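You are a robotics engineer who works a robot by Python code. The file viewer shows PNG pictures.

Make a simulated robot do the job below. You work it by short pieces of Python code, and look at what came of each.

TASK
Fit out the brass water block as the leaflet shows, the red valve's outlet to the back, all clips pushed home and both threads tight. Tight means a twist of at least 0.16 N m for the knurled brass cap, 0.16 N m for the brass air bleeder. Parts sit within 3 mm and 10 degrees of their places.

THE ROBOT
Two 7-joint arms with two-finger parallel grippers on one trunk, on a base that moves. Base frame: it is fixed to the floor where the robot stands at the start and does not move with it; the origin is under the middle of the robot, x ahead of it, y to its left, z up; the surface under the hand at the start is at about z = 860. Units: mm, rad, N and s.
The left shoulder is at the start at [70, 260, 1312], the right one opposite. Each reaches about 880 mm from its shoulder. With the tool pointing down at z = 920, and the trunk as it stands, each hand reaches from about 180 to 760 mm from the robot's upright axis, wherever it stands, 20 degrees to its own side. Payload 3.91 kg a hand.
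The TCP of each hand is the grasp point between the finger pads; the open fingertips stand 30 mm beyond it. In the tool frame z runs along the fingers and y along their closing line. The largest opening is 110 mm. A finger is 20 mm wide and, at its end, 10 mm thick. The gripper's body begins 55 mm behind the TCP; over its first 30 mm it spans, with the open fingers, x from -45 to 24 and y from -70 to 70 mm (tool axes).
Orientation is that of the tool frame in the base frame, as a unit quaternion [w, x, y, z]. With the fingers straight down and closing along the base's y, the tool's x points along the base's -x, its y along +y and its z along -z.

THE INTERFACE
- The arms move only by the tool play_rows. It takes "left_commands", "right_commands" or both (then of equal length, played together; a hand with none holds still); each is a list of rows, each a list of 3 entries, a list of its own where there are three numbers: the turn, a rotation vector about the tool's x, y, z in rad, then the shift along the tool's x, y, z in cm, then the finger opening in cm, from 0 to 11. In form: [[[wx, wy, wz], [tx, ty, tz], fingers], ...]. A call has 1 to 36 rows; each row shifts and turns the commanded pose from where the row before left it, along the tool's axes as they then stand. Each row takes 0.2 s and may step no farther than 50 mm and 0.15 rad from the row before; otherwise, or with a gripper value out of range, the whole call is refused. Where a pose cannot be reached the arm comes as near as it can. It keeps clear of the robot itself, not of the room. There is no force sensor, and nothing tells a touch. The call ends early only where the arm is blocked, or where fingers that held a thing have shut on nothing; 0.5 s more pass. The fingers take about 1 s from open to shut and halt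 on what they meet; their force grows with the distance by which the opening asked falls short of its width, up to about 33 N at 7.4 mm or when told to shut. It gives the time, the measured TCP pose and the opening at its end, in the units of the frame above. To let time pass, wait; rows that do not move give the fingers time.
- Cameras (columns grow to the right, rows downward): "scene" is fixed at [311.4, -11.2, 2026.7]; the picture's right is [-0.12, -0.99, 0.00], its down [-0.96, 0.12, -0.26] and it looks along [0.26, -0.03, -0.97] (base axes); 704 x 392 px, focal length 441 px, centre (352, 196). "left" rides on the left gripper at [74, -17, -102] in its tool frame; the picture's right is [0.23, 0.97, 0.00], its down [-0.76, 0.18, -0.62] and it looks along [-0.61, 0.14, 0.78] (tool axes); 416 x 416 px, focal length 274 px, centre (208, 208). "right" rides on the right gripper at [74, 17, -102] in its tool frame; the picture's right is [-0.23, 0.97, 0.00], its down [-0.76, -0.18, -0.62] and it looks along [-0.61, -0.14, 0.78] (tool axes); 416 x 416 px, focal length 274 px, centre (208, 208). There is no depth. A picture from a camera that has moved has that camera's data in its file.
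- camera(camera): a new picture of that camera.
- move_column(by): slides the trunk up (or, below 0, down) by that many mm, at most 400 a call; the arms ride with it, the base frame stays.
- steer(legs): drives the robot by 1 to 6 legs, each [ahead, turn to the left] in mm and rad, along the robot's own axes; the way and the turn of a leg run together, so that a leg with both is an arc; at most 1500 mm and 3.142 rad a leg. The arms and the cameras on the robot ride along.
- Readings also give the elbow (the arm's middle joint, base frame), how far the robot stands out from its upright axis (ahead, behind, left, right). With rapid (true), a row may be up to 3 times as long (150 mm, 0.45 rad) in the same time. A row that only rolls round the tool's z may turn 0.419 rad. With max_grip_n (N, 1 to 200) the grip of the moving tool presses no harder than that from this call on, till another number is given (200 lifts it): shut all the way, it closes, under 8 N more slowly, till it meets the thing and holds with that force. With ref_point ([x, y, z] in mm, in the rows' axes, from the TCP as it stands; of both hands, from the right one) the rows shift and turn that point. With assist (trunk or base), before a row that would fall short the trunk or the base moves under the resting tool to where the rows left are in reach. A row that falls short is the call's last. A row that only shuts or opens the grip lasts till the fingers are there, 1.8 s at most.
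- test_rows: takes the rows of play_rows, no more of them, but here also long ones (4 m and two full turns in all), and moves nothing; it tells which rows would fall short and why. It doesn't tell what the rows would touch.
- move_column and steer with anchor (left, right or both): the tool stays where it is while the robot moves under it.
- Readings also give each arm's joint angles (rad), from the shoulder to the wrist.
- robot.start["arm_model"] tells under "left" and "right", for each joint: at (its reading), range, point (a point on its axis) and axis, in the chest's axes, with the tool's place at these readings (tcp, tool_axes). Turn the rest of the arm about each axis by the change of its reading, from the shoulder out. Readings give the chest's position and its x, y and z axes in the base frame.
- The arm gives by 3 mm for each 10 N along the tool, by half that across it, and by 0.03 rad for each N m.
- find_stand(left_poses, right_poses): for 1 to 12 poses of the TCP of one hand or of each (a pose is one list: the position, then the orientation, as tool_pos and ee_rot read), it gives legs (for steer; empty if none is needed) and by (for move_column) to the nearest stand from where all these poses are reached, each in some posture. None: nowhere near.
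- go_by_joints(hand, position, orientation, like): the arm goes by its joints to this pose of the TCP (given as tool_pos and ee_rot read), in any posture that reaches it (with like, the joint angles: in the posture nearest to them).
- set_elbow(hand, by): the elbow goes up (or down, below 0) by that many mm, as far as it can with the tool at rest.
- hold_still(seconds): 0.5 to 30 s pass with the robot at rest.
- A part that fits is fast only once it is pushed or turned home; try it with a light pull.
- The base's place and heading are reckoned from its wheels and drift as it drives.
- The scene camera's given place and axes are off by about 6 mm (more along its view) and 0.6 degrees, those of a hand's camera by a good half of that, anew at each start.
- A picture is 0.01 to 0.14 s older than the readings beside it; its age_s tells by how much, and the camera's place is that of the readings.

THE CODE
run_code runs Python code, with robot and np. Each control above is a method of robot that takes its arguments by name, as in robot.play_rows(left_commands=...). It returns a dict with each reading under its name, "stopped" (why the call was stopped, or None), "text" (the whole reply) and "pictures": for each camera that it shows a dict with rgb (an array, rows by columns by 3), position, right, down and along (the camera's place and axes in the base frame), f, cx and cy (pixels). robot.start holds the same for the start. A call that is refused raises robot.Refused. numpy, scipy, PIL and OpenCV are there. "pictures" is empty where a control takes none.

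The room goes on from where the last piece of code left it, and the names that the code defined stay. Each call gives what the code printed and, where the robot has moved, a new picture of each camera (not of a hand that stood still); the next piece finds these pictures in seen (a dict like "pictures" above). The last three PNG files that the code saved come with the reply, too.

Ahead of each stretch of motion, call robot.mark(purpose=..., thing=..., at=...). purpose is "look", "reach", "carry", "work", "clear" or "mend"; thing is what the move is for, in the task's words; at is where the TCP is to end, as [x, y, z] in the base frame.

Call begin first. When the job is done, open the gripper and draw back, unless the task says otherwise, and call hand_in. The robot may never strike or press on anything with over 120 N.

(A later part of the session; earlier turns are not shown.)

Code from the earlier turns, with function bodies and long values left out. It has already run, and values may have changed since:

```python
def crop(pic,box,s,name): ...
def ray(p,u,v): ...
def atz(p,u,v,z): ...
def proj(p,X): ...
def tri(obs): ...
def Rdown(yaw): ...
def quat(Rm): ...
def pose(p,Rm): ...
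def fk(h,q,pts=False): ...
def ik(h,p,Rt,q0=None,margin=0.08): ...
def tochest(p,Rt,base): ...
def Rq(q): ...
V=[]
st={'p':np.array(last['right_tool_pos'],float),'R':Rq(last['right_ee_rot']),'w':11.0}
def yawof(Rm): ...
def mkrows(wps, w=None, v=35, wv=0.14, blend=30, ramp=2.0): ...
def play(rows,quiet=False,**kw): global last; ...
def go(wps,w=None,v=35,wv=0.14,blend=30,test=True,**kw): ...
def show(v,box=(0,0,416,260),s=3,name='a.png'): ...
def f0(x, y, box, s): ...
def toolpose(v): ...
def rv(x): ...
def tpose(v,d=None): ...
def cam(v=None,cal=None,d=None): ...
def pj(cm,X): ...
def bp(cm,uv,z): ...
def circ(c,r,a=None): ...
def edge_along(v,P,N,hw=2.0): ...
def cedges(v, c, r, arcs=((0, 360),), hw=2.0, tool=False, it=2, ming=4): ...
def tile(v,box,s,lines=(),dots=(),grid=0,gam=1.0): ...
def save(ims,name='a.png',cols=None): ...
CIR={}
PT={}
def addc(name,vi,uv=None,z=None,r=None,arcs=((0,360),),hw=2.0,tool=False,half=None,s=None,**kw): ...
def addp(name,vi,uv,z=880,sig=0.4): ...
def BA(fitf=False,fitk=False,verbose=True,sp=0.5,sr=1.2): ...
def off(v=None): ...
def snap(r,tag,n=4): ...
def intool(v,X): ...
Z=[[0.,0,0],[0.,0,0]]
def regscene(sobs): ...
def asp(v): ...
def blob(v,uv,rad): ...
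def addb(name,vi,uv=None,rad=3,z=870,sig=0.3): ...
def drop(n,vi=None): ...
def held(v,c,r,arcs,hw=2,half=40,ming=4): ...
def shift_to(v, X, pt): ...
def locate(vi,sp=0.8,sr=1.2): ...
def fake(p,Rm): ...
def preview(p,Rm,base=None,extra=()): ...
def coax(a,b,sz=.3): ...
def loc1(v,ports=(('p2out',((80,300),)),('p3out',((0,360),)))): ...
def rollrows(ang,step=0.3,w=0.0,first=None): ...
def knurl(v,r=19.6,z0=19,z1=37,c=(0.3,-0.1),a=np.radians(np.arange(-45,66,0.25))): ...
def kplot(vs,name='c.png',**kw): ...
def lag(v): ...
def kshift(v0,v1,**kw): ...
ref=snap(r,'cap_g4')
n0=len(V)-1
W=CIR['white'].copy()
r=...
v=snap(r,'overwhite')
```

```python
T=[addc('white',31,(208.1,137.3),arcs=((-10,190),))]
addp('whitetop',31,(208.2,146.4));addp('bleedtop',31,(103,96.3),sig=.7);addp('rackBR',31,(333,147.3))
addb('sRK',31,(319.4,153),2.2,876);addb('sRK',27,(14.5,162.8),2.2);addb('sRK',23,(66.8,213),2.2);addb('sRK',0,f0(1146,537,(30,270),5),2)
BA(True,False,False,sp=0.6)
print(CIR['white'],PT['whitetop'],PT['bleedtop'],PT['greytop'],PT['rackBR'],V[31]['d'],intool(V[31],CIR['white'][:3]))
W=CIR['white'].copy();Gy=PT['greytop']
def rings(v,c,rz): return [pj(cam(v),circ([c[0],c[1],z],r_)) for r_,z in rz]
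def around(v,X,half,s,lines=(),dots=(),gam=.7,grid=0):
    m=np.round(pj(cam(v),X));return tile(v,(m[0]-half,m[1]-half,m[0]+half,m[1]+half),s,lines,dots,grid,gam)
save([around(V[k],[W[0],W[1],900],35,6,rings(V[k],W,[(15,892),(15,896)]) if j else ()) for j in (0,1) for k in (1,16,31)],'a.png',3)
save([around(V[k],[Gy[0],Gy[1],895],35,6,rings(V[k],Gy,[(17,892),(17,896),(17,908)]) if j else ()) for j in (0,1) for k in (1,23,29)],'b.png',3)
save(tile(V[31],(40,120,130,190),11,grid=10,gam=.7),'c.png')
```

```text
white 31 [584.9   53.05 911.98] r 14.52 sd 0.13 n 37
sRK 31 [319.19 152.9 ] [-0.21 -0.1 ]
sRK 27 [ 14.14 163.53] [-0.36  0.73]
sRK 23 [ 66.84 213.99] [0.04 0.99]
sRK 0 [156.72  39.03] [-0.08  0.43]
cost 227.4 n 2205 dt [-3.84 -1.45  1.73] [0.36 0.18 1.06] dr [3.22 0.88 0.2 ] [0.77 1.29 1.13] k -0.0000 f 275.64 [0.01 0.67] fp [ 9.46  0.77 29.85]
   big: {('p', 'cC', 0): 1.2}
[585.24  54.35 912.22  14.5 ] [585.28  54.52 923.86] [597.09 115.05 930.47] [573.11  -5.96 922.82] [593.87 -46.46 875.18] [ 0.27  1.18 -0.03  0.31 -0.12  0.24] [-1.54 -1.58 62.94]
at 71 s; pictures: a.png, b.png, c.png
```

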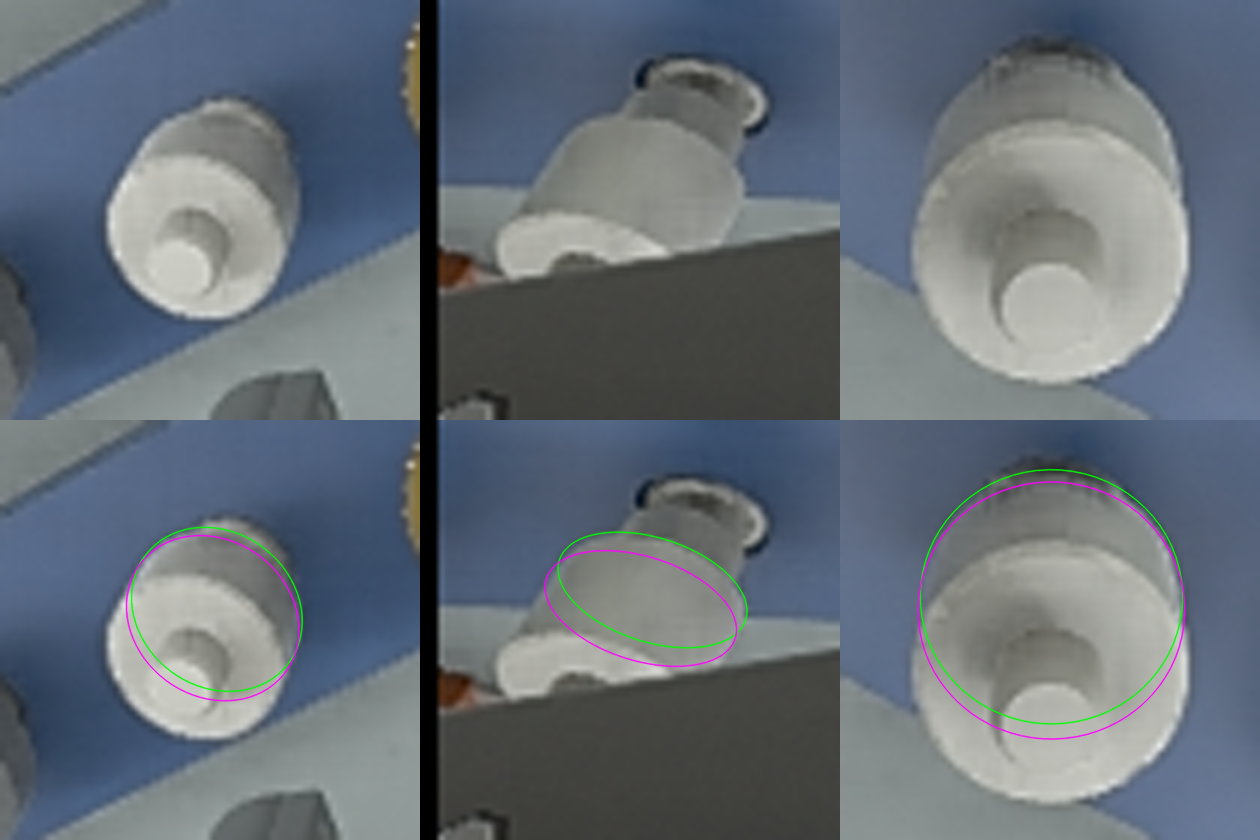

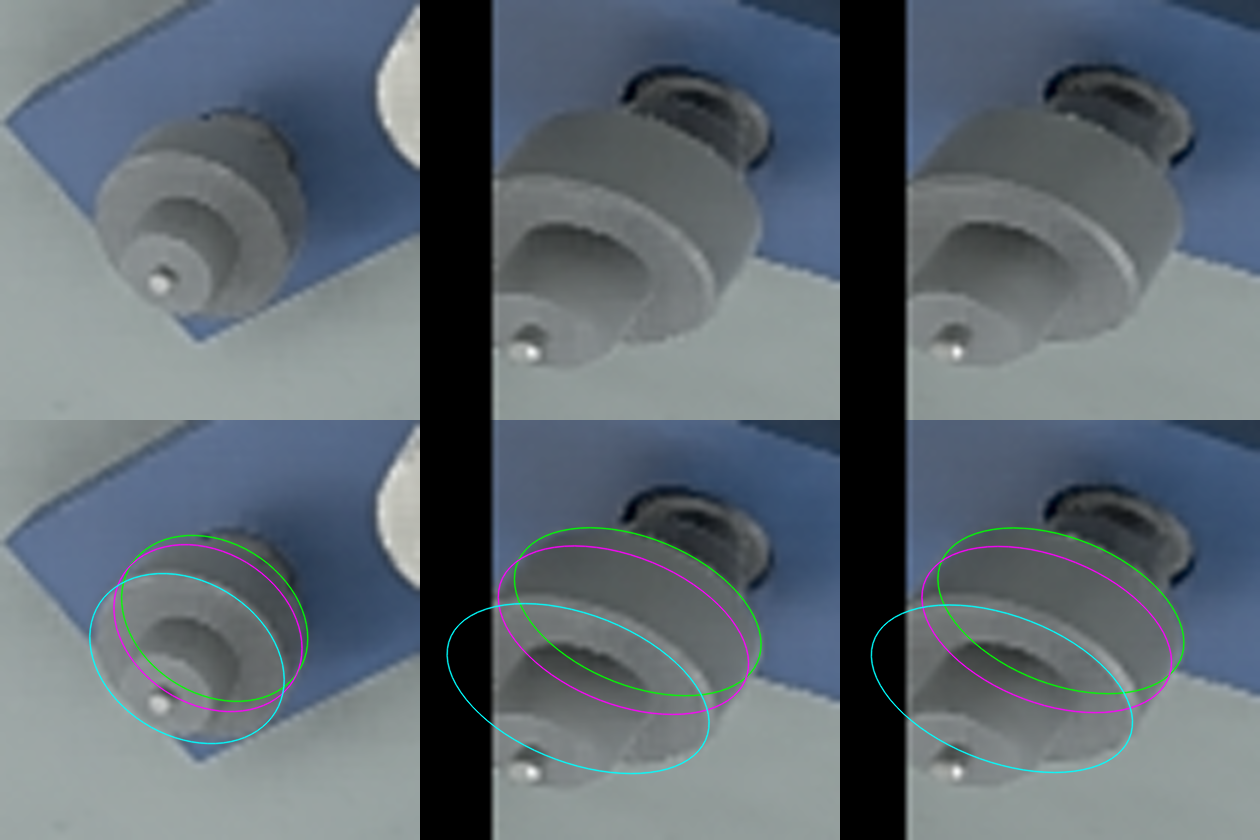

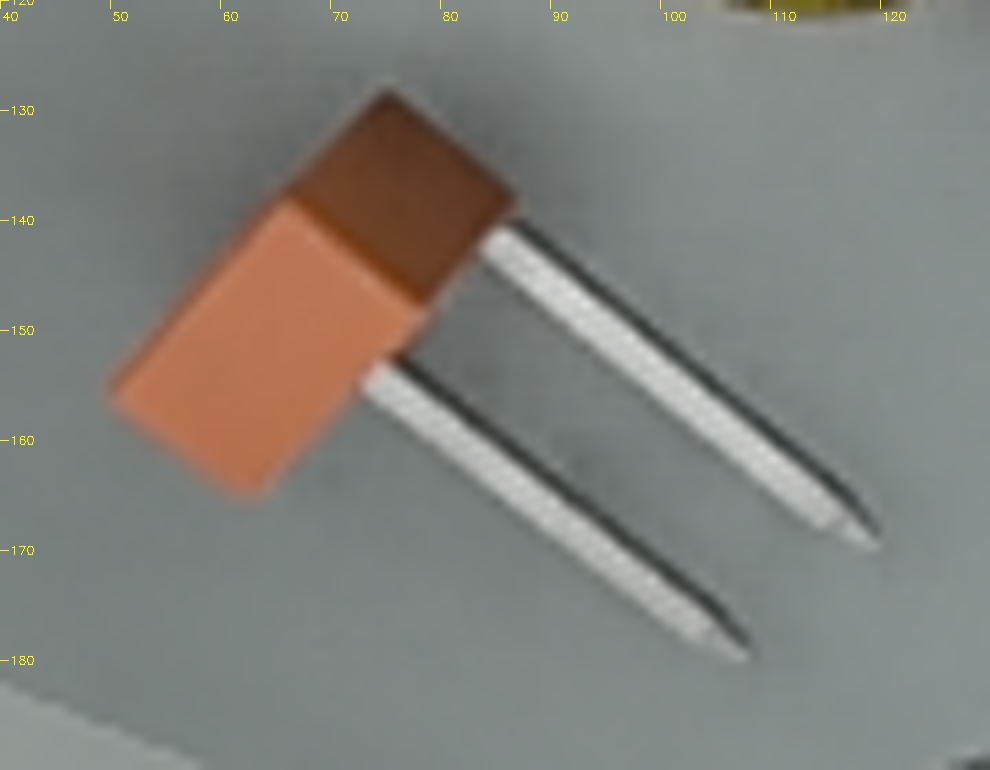

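```python
tgt=np.r_[W[:2],926.3]
r=go([(tgt-0.35*off(V[31]),st['R'])],v=20)
v=snap(r,'white_pre');i=len(V)-1
T=[addc('white',i,arcs=((-10,190),),hw=3.5)];addb('sRK',i,rad=2.5) if False else None
locate(i);e=intool(v,W[:3]);print(e)
save([tile(v,(140,100,290,230),6,[pj(cam(v),circ(W[:3],W[3]))],gam=.7)]+T)
```

```text
t 72.5 rows 5 cmd [584.48  54.63 926.24] yaw -148.0 err [-0.78 -0.23  0.26] mrad [-0.   -0.   -1.08] w 46.2 q7 -0.037 chest z 1407.8
view 32 white_pre [583.7  54.4 926.5] w 46.2 q [ 1.29  0.26 -2.07  1.94 -1.12 -0.45 -0.04]
   off [ 0.65 -0.91  0.49] tilt [-0.76  0.43 -1.35]
white 32 [585.08  54.21 912.22] r 14.52 sd 0.11 n 35
located 32 [585.18  53.82 926.55] off [ 0.7  -0.81  0.3 ] d [ 0.05  0.1  -0.19  0.06  0.01 -0.  ] cost 6.0
[ 0.34 -0.42 14.33]
at 73 s; pictures: scene, right, a.png
```

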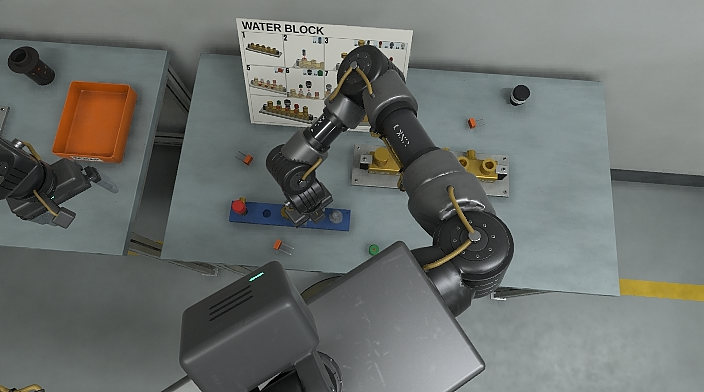

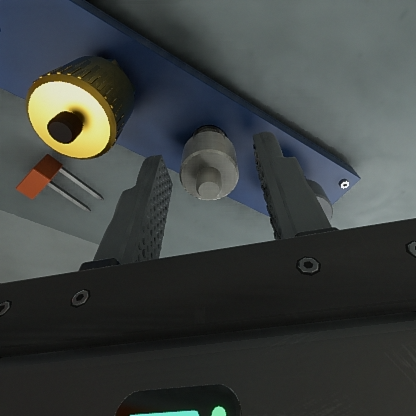

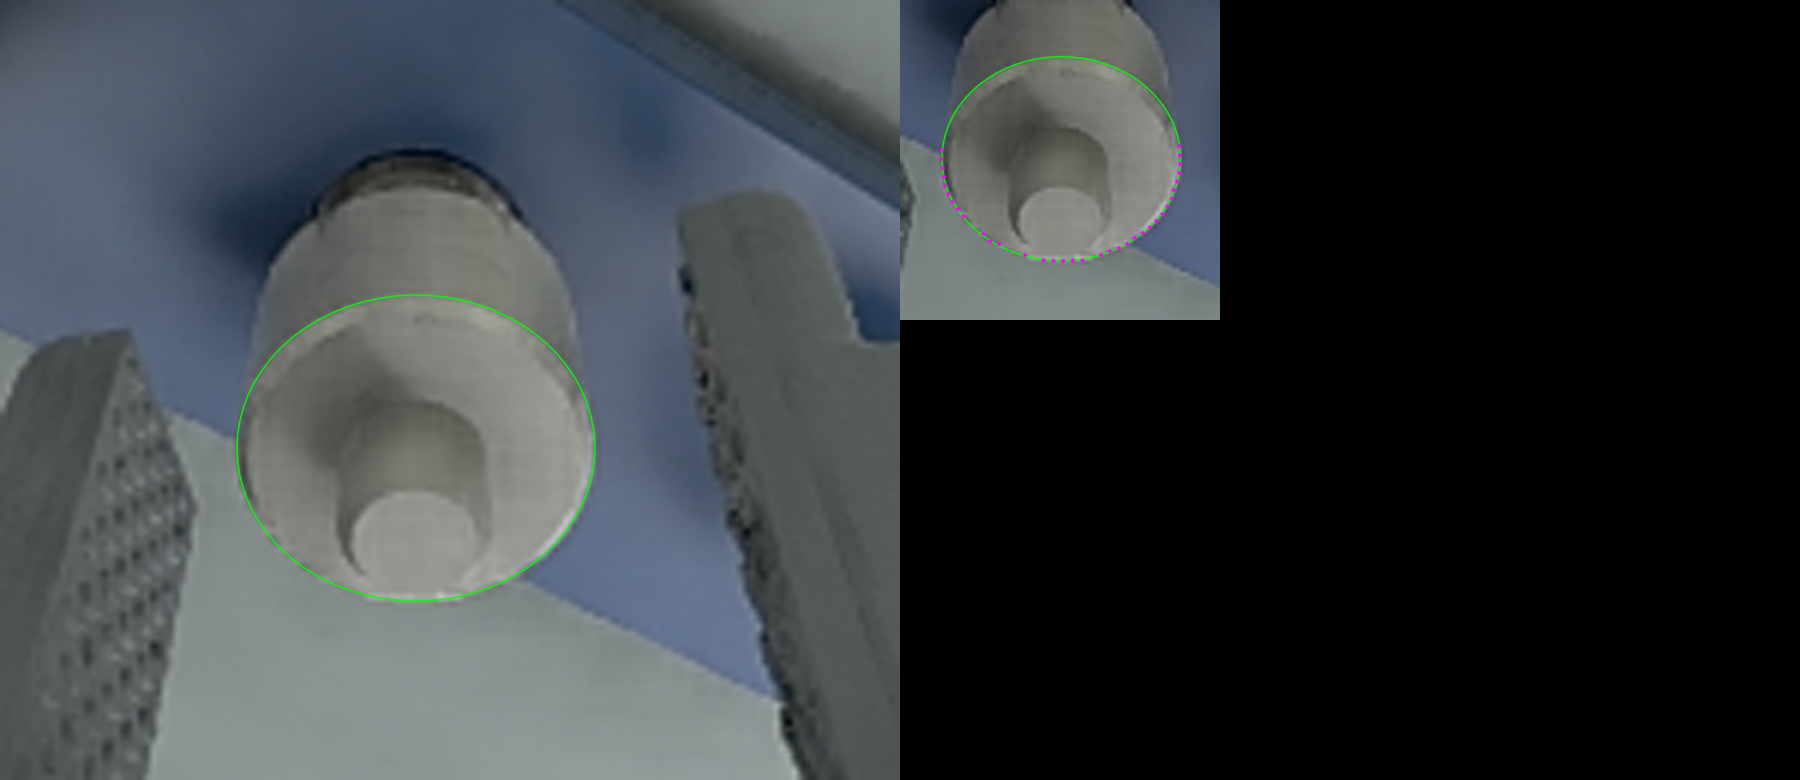

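```python
r=play([Z+[0.0]],max_grip_n=30)
P2=CIR['p2out'][:3].copy();P3=CIR['p3out'][:3].copy();P4=CIR['p4out'][:3].copy()
robot.mark(purpose="carry",thing="white cartridge",at=[float(P2[0]),float(P2[1]),975.5])
p=st['p'].copy();Rn=Rdown(np.radians(-172))
r=go([(p+[0,0,22],st['R']),(p+[0,0,95],st['R']),([P2[0],P2[1],1042],Rn),([P2[0],P2[1],1013],Rn)],blend=30,v=36)
v=snap(r,'white_over');i=len(V)-1;show(v)
save(tile(v,(165,85,255,210),8,[pj(cam(v),circ(P2,18))],grid=10,gam=.7),'b.png')
```

```text
t 73.5 rows 1 cmd [584.48  54.63 926.24] yaw -148.0 err [-0.48 -0.13  0.16] mrad [-0.   -0.   -1.08] w 27.6 q7 -0.038 chest z 1407.8
t 76.8 rows 14 cmd [ 695.95 -209.08 1013.  ] yaw -172.0 err [ 0.75 -1.62  0.1 ] mrad [ 0.14 -2.    6.55] w 27.6 q7 -0.325 chest z 1405.5
view 33 white_over [ 696.7 -210.7 1013.1] w 27.6 q [ 1.55  1.16 -2.11  2.18 -1.1  -0.32 -0.33]
   off [ 1.26 -2.05  0.82] tilt [ 0.42 -2.08  4.63]
at 77 s; pictures: scene, right, a.png, b.png
```

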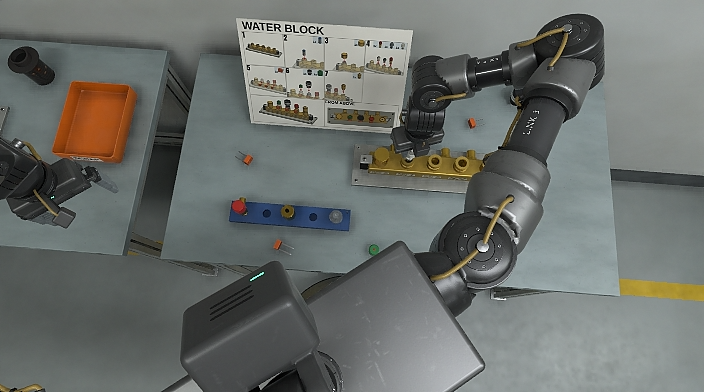

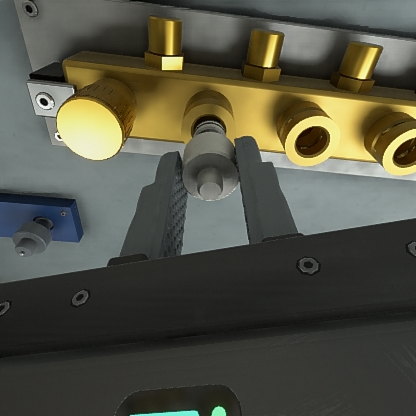

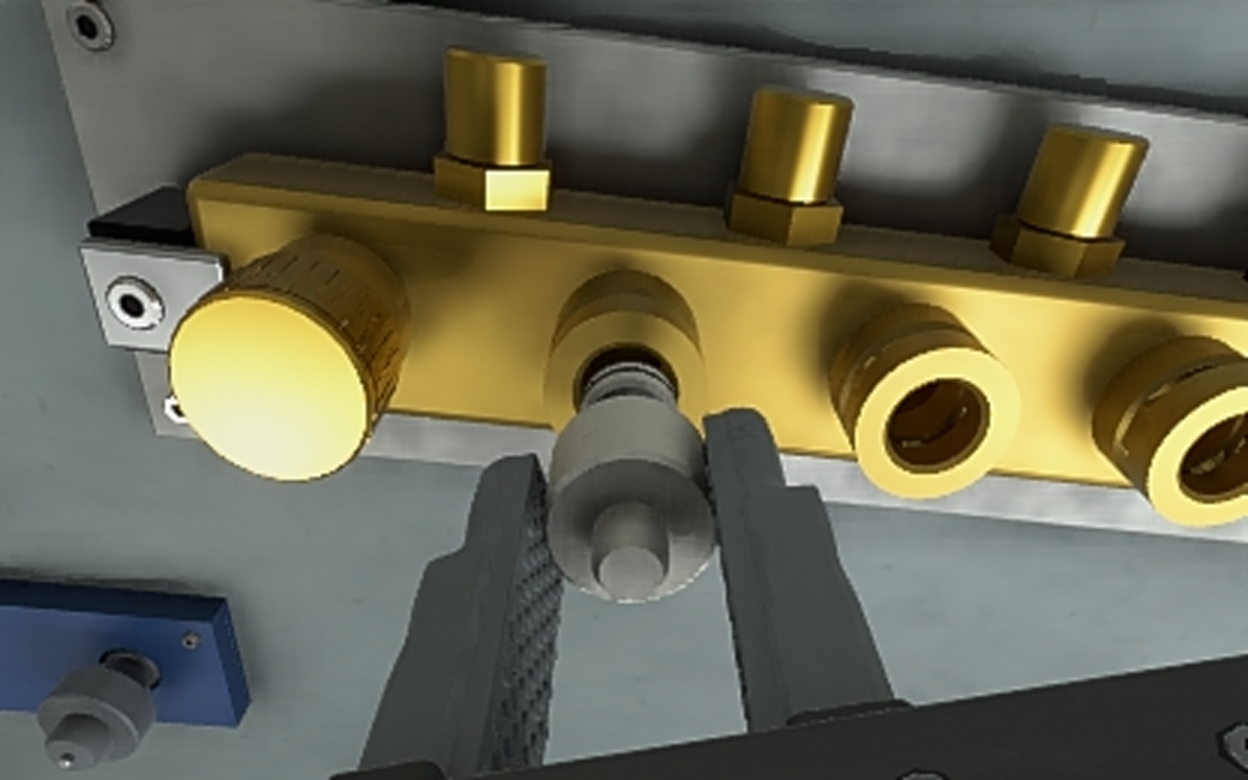

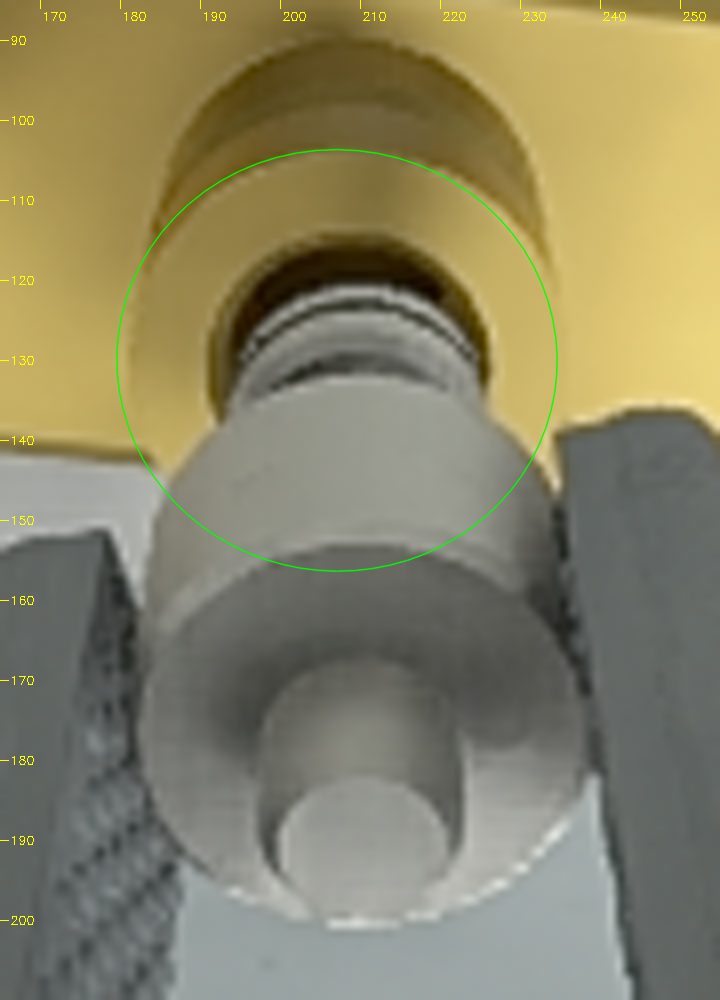

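```python
addb('sCL',i,rad=7);addb('sBL',i,rad=4.5);addb('sRK',i,rad=2.2)
T=[addc('p3out',i),addc('p4out',i,arcs=((60,280),)),addc('p2out',i,arcs=((210,330),),ming=2)]
locate(i);print('port in tool',intool(v,P2))
T+=[held(v,[0,0,14.3],14.5,((30,150),)),held(V[32],[0,0,14.3],14.5,((30,150),)),held(v,[0,0,61],9.3,((215,335),),hw=1.2,half=20),held(v,[0,0,34.2],14.5,((205,335),)),held(V[32],[0,0,34.2],14.5,((205,335),)),held(v,[-1,-1,72],11.2,((190,350),),half=20)]
save(T,'b.png',3)
```

```text
sCL 33 [ 43.93 101.97] [0.61 0.26]
sBL 33 [29.02  9.07] [ 0.28 -0.13]
sRK 33 [ 62.87 214.19] [0.59 0.49]
p3out 33 [ 682.43 -278.74  941.58] r 18.06 sd 0.11 n 71
p4out 33 [ 669.08 -347.7   941.43] r 18.21 sd 0.10 n 37
p2out 33 [ 695.79 -210.03  941.66] r 18.03 sd 0.10 n 23
located 33 [ 697.03 -210.18 1012.99] off [ 1.08 -1.1  -0.01] d [-0.18  0.95 -0.83 -0.38  0.11 -1.15] cost 12.1
port in tool [-1.06 -1.26 71.33]
held z 14.3 free [-0.21 -0.12] r 14.48 fixed r [-0.17 -0.04] sd 0.19
held z 14.3 free [-0.16 -0.4 ] r 14.05 fixed r [ 0.37 -0.37] sd 0.23
held z 61 free [0.58 0.37] r 9.42 fixed r [0.73 0.4 ] sd 0.09
held z 34.2 free [ 0.22 -0.07] r 14.26 fixed r [-0.05 -0.14] sd 0.07
held z 34.2 free [ 0.35 -0.55] r 14.49 fixed r [ 0.34 -0.56] sd 0.08
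held z 72 free [-1.38 -1.31] r 11.70 fixed r [-0.75 -1.17] sd 0.18
at 77 s; pictures: b.png
```

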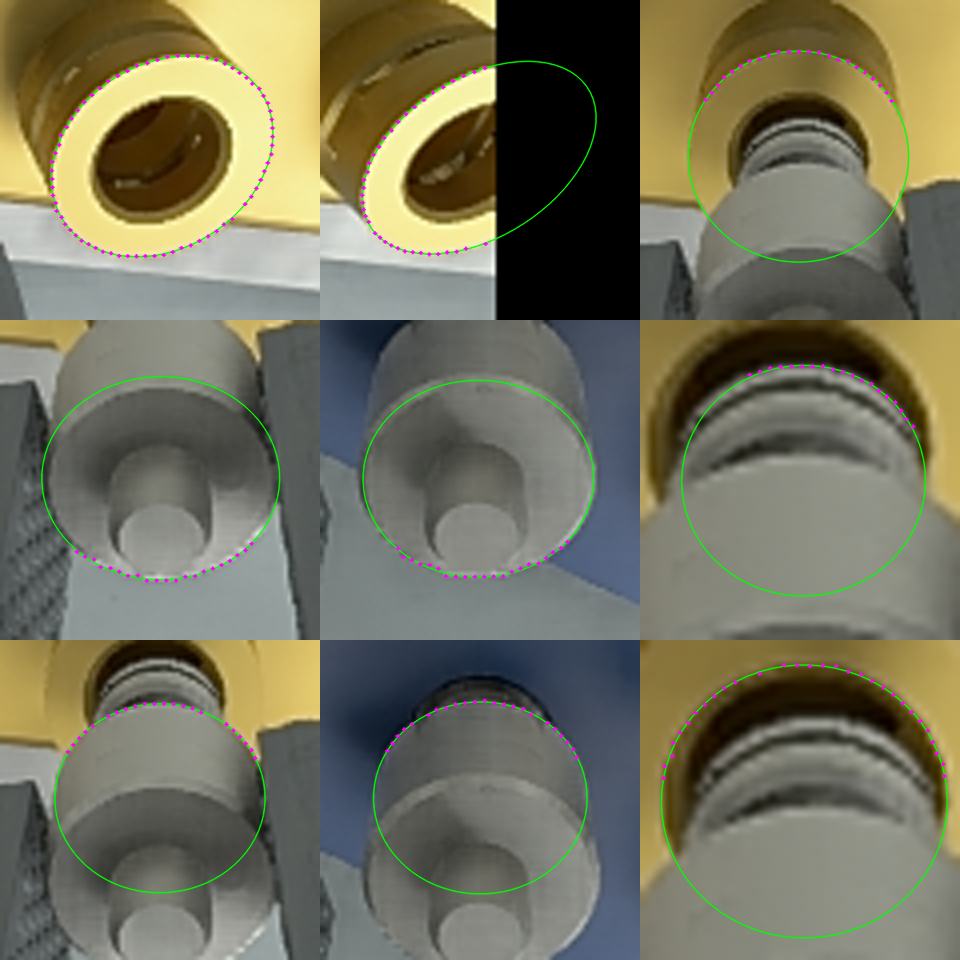

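```python
d=shift_to(v,P2,[0.05,0,71.3]);d[2]=0;print(d)
p=st['p']+0.85*d
r=go([([p[0],p[1],1007],st['R']),([p[0],p[1],973],st['R'])],v=6,test=False)
v=snap(r,'white_in');i=len(V)-1
addb('sCL',i,rad=8);T=[addc('p3out',i)];locate(i);print('port in tool',intool(v,P2))
T+=[held(v,[0,0,14.3],14.5,((30,150),))]
save([tile(v,(165,85,255,210),8,[pj(cam(v),circ(P2,18))],grid=10,gam=.7)],'b.png')
```

```text
[-1.27  1.09  0.  ]
t 79.1 rows 9 cmd [ 694.86 -208.15  973.  ] yaw -172.0 err [ 0.84 -1.55  2.9 ] mrad [-1.58 -6.13  4.56] w 27.6 q7 -0.377 chest z 1404.7
view 34 white_in [ 695.7 -209.7  975.9] w 27.6 q [ 1.44  1.12 -2.12  2.1  -1.   -0.37 -0.38]
   off [ 0.61 -1.16  3.41] tilt [-3.66 -7.    3.85]
sCL 34 [ 14.47 120.14] [0.44 0.21]
p3out 34 [ 682.82 -277.76  941.58] r 17.96 sd 0.09 n 71
located 34 [ 695.37 -209.02  976.51] off [ 0.5  -0.87  3.51] d [-0.11  0.29  0.1  -0.49 -0.05 -1.17] cost 4.7
port in tool [ 0.34 -0.04 34.86]
held z 14.3 free [-0.4  -0.18] r 14.35 fixed r [-0.22 -0.09] sd 0.19
at 79 s; pictures: scene, right, b.png
```

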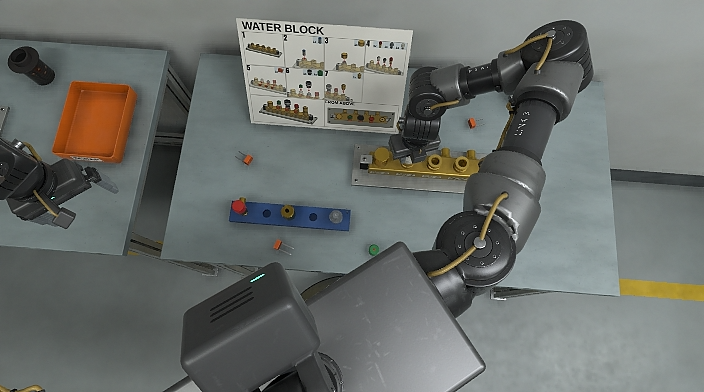

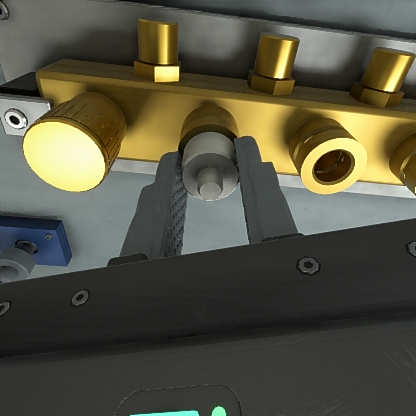

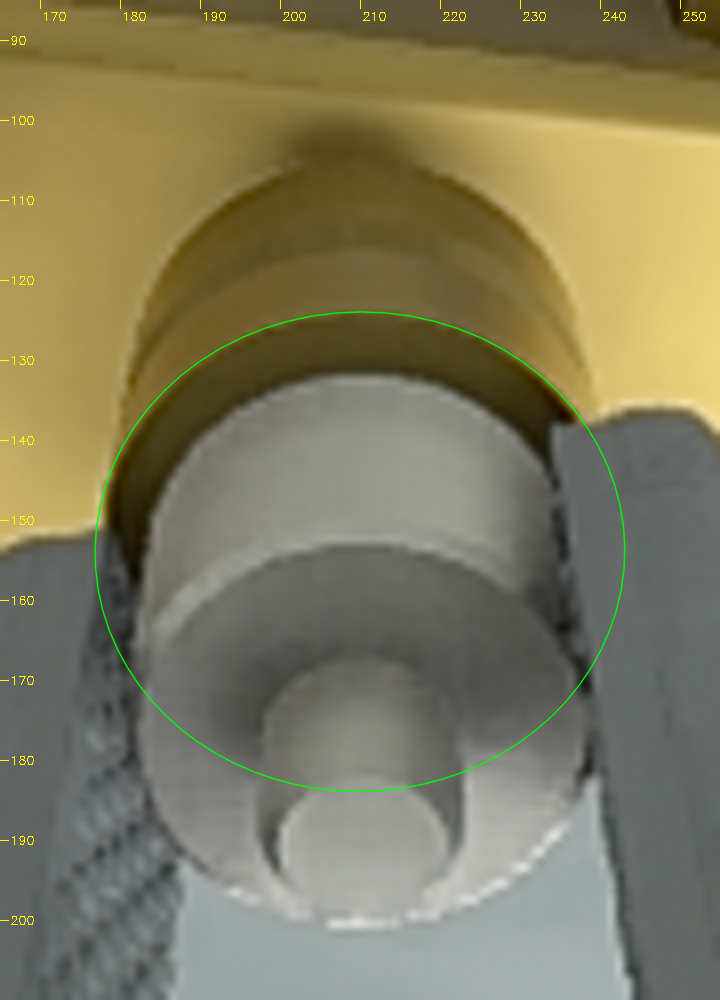

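```python
robot.mark(purpose="work",thing="white cartridge",at=[float(P2[0]),float(P2[1]),975.5])
r=go([([p[0]+.3,p[1]-.5,968.5],st['R'])],v=5,test=False)
v=snap(r,'white_press');i=len(V)-1
addb('sCL',i,rad=8);T=[addc('p3out',i)];locate(i);print('port in tool',intool(v,P2));held(v,[0,0,34.2],14.5,((205,335),))
zs=tpose(v)[0][2]
r=go([([p[0]+.5,p[1]-.7,zs+1.3],st['R'])],v=8,test=False)
v=snap(r,'white_pull');i=len(V)-1
addb('sCL',i,rad=8);T=[addc('p3out',i)];locate(i);print('port in tool',intool(v,P2));held(v,[0,0,34.2],14.5,((205,335),))
save([tile(V[k],(170,95,250,210),5,gam=.7) for k in(-3,-2,-1)],'b.png')
```

```text
t 79.8 rows 3 cmd [ 695.16 -208.65  968.5 ] yaw -172.0 err [ 0.64 -1.15  7.4 ] mrad [-3.57 -6.27  6.55] w 27.6 q7 -0.387 chest z 1406.0
view 35 white_press [ 695.8 -209.8  975.9] w 27.6 q [ 1.44  1.13 -2.12  2.09 -1.   -0.37 -0.39]
   off [ 0.41 -0.77  7.89] tilt [-3.05 -5.58  4.93]
sCL 35 [ 14.5  119.96] [0.62 0.21]
p3out 35 [ 682.83 -277.9   941.58] r 17.96 sd 0.11 n 70
located 35 [ 695.45 -209.01  976.47] off [ 0.29 -0.35  7.97] d [-0.12  0.41  0.08 -0.46 -0.1  -1.21] cost 6.1
port in tool [ 0.3  -0.01 34.81]
held z 34.2 free [-0.01 -0.07] r 14.51 fixed r [ 0.   -0.09] sd 0.07
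t 80.6 rows 3 cmd [ 695.36 -208.85  977.77] yaw -172.0 err [ 0.64 -1.15 -1.87] mrad [-0.   -0.    6.55] w 27.6 q7 -0.384 chest z 1406.6
view 36 white_pull [ 696.  -210.   975.9] w 27.6 q [ 1.44  1.13 -2.11  2.1  -1.01 -0.36 -0.38]
   off [ 0.79 -1.81 -2.12] tilt [ 0.21 -0.05  3.93]
sCL 36 [ 14.73 119.74] [ 2.77 -1.14]
p3out 36 [ 683.43 -278.59  941.58] r 17.88 sd 0.12 n 70
located 36 [ 695.77 -209.26  976.39] off [ 0.41 -0.41 -1.37] d [-0.39  1.4   0.75  0.01 -0.11 -0.55] cost 8.5
port in tool [ 0.19 -0.15 34.73]
held z 34.2 free [-0.35 -0.15] r 14.82 fixed r [ 0.02 -0.06] sd 0.09
at 81 s; pictures: scene, b.png
```

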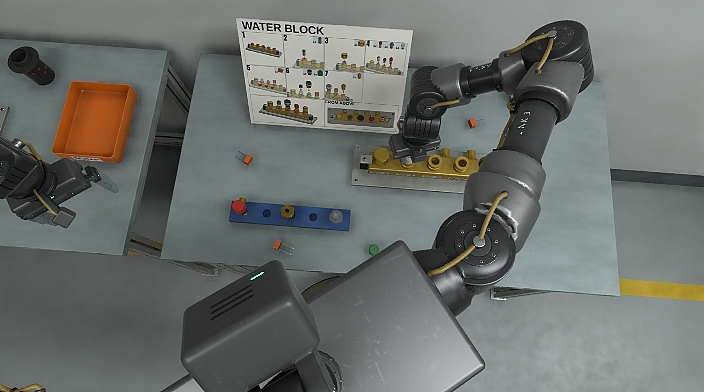

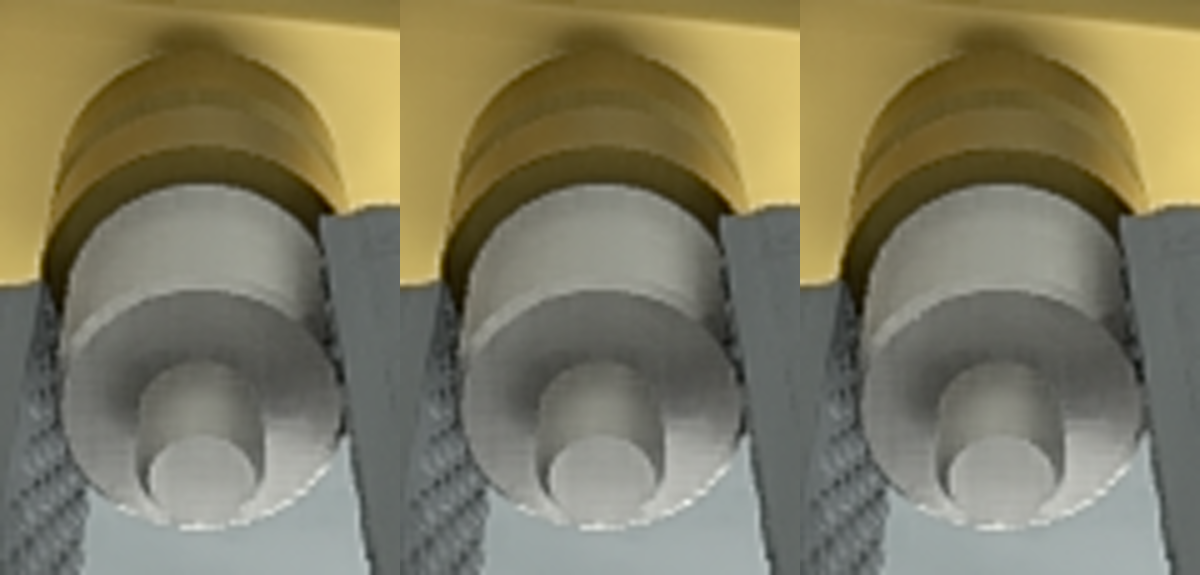

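```python
addp('greytop',23,(pj(cam(V[23]),[Gy[0],Gy[1],895]).round()-35)+np.array([527-420,351])/6,sig=.6)
addp('greytop',33,(66/3,761/3),sig=.6)
addb('sRK',32,(345,184),2.4)
BA(True,False,False,sp=0.6);Gy=PT['greytop'].copy();print(Gy)
P2=CIR['p2out'][:3].copy();P3=CIR['p3out'][:3].copy();P4=CIR['p4out'][:3].copy();print(P2,P3,P4)
robot.mark(purpose="clear",thing="white cartridge",at=[float(P2[0]),float(P2[1]),1025.])
r=play([Z+[5.0]],quiet=True)
robot.mark(purpose="reach",thing="grey cartridge",at=[float(Gy[0]),float(Gy[1]),925.])
Rn=Rdown(np.radians(-172))
r=go([(st['p']+[0,0,55],st['R']),([Gy[0]-.5,Gy[1]+.6,1000],Rn),([Gy[0]-.5,Gy[1]+.6,925],Rn)],blend=28,v=36)
v=snap(r,'grey_pre');i=len(V)-1;show(v)
save(tile(v,(160,95,270,215),8,rings(v,Gy,[(17,906),(17,892)]),grid=10,gam=.7),'b.png')
```

```text
sRK 32 [345.13 185.4 ] [0.13 1.4 ]
cost 266.6 n 2630 dt [-3.73 -1.44  1.65] [0.33 0.17 1.05] dr [3.24 0.56 0.38] [0.63 1.16 1.05] k -0.0000 f 275.74 [0.01 0.61] fp [ 9.47  0.79 29.86]
   big: {('p', 'cC', 0): 1.2}
[573.06  -6.45 922.06]
[ 695.97 -209.35  941.44] [ 682.57 -277.99  941.32] [ 669.15 -346.59  941.15]
t 84.5 rows 13 cmd [572.56  -5.85 925.  ] yaw -172.0 err [0.74 0.55 0.4 ] mrad [0.   0.   6.55] w 50.5 q7 0.384 chest z 1408.0
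view 37 grey_pre [573.3  -5.3 925.4] w 50.5 q [ 1.25  0.39 -2.09  2.09 -1.13 -0.56  0.38]
   off [ 1.27 -0.03  0.29] tilt [-0.57 -1.2   4.29]
at 84 s; pictures: scene, right, a.png, b.png
```

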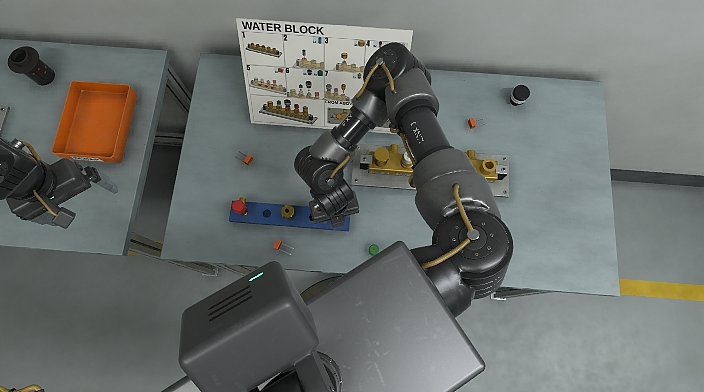

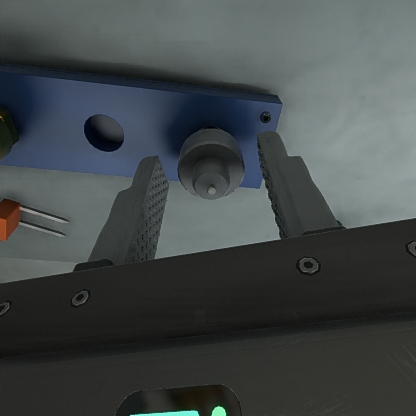

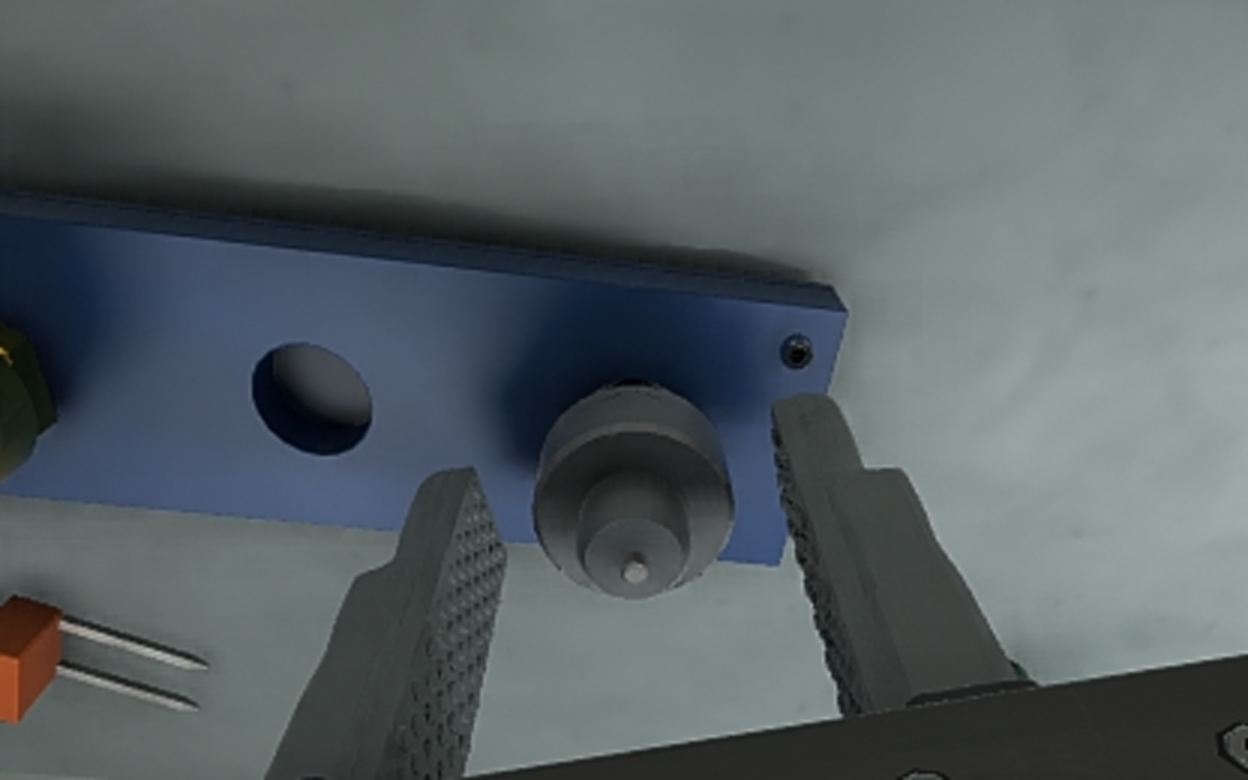

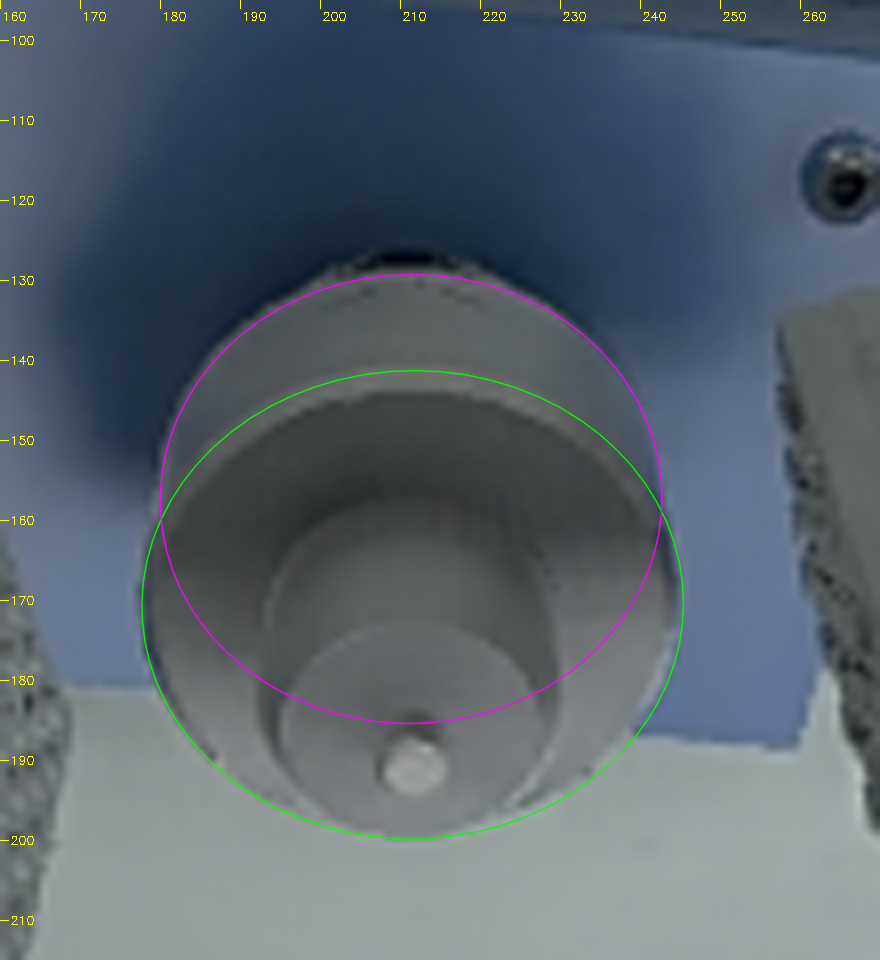

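```python
addp('greytop',i,(211.8,190.9));addp('sRK',i,(266,118.4));addp('rackBR',i,(848/3,312/3));locate(i);print(intool(v,Gy))
r=play([Z+[0.0]])
robot.mark(purpose="carry",thing="grey cartridge",at=[float(P3[0]),float(P3[1]),975.])
p=st['p'].copy()
r=go([(p+[0,0,22],st['R']),(p+[4,-8,100],st['R']),([P3[0]-.6,P3[1]+.6,1052],Rn),([P3[0]-.6,P3[1]+.6,1011],Rn)],blend=30,v=36)
v=snap(r,'grey_over');i=len(V)-1;show(v)
T=[addc('p4out',i),addc('p3out',i,arcs=((210,330),),ming=2)];locate(i);print('port in tool',intool(v,P3))
T+=[held(v,[0,0,60],9.3,((215,335),),hw=1.5,half=20),held(v,[0,0,33.2],17,((205,335),)),held(V[-2],[0,0,33.2],17,((205,335),))]
save([tile(v,(165,85,255,210),8,[pj(cam(v),circ(P3,18))],grid=10,gam=.7)],'b.png');save(T,'c.png',3)
```

```text
located 37 [573.56  -5.9  925.27] off [ 1.01 -0.05  0.27] d [-0.27 -0.02 -0.02 -0.12  0.13 -0.1 ] cost 5.0
[-0.58  0.47  3.2 ]
t 85.4 rows 1 cmd [572.56  -5.85 925.  ] yaw -172.0 err [1.14 0.65 0.1 ] mrad [0.   0.   6.55] w 32.8 q7 0.382 chest z 1407.9
t 89.3 rows 14 cmd [ 681.97 -277.39 1011.  ] yaw -172.0 err [-0.77  0.99  0.  ] mrad [0.   0.   6.55] w 32.8 q7 -0.539 chest z 1408.7
view 38 grey_over [ 681.2 -276.4 1011. ] w 32.8 q [ 1.52  1.38 -2.09  2.18 -1.09 -0.33 -0.54]
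   off [-0.17 -0.17  0.27] tilt [ 0.74 -0.75  3.49]
p4out 38 [ 669.14 -346.19  941.15] r 17.96 sd 0.12 n 62
p3out 38 [ 682.83 -277.85  941.32] r 17.70 sd 0.08 n 22
located 38 [ 682.07 -277.74 1011.78] off [ 0.1  -0.35  0.78] d [ 0.26 -0.18  0.52 -0.11 -0.03  0.01] cost 6.2
port in tool [ 0.4   0.36 70.46]
held z 60 free [-1.18 -0.21] r 10.40 fixed r [0.04 0.15] sd 0.19
held z 33.2 free [-0.78 -0.13] r 16.81 fixed r [-1.02 -0.2 ] sd 0.10
held z 33.2 free [-0.35  0.27] r 16.95 fixed r [-0.43  0.24] sd 0.07
at 89 s; pictures: scene, right, a.png, b.png, c.png
```

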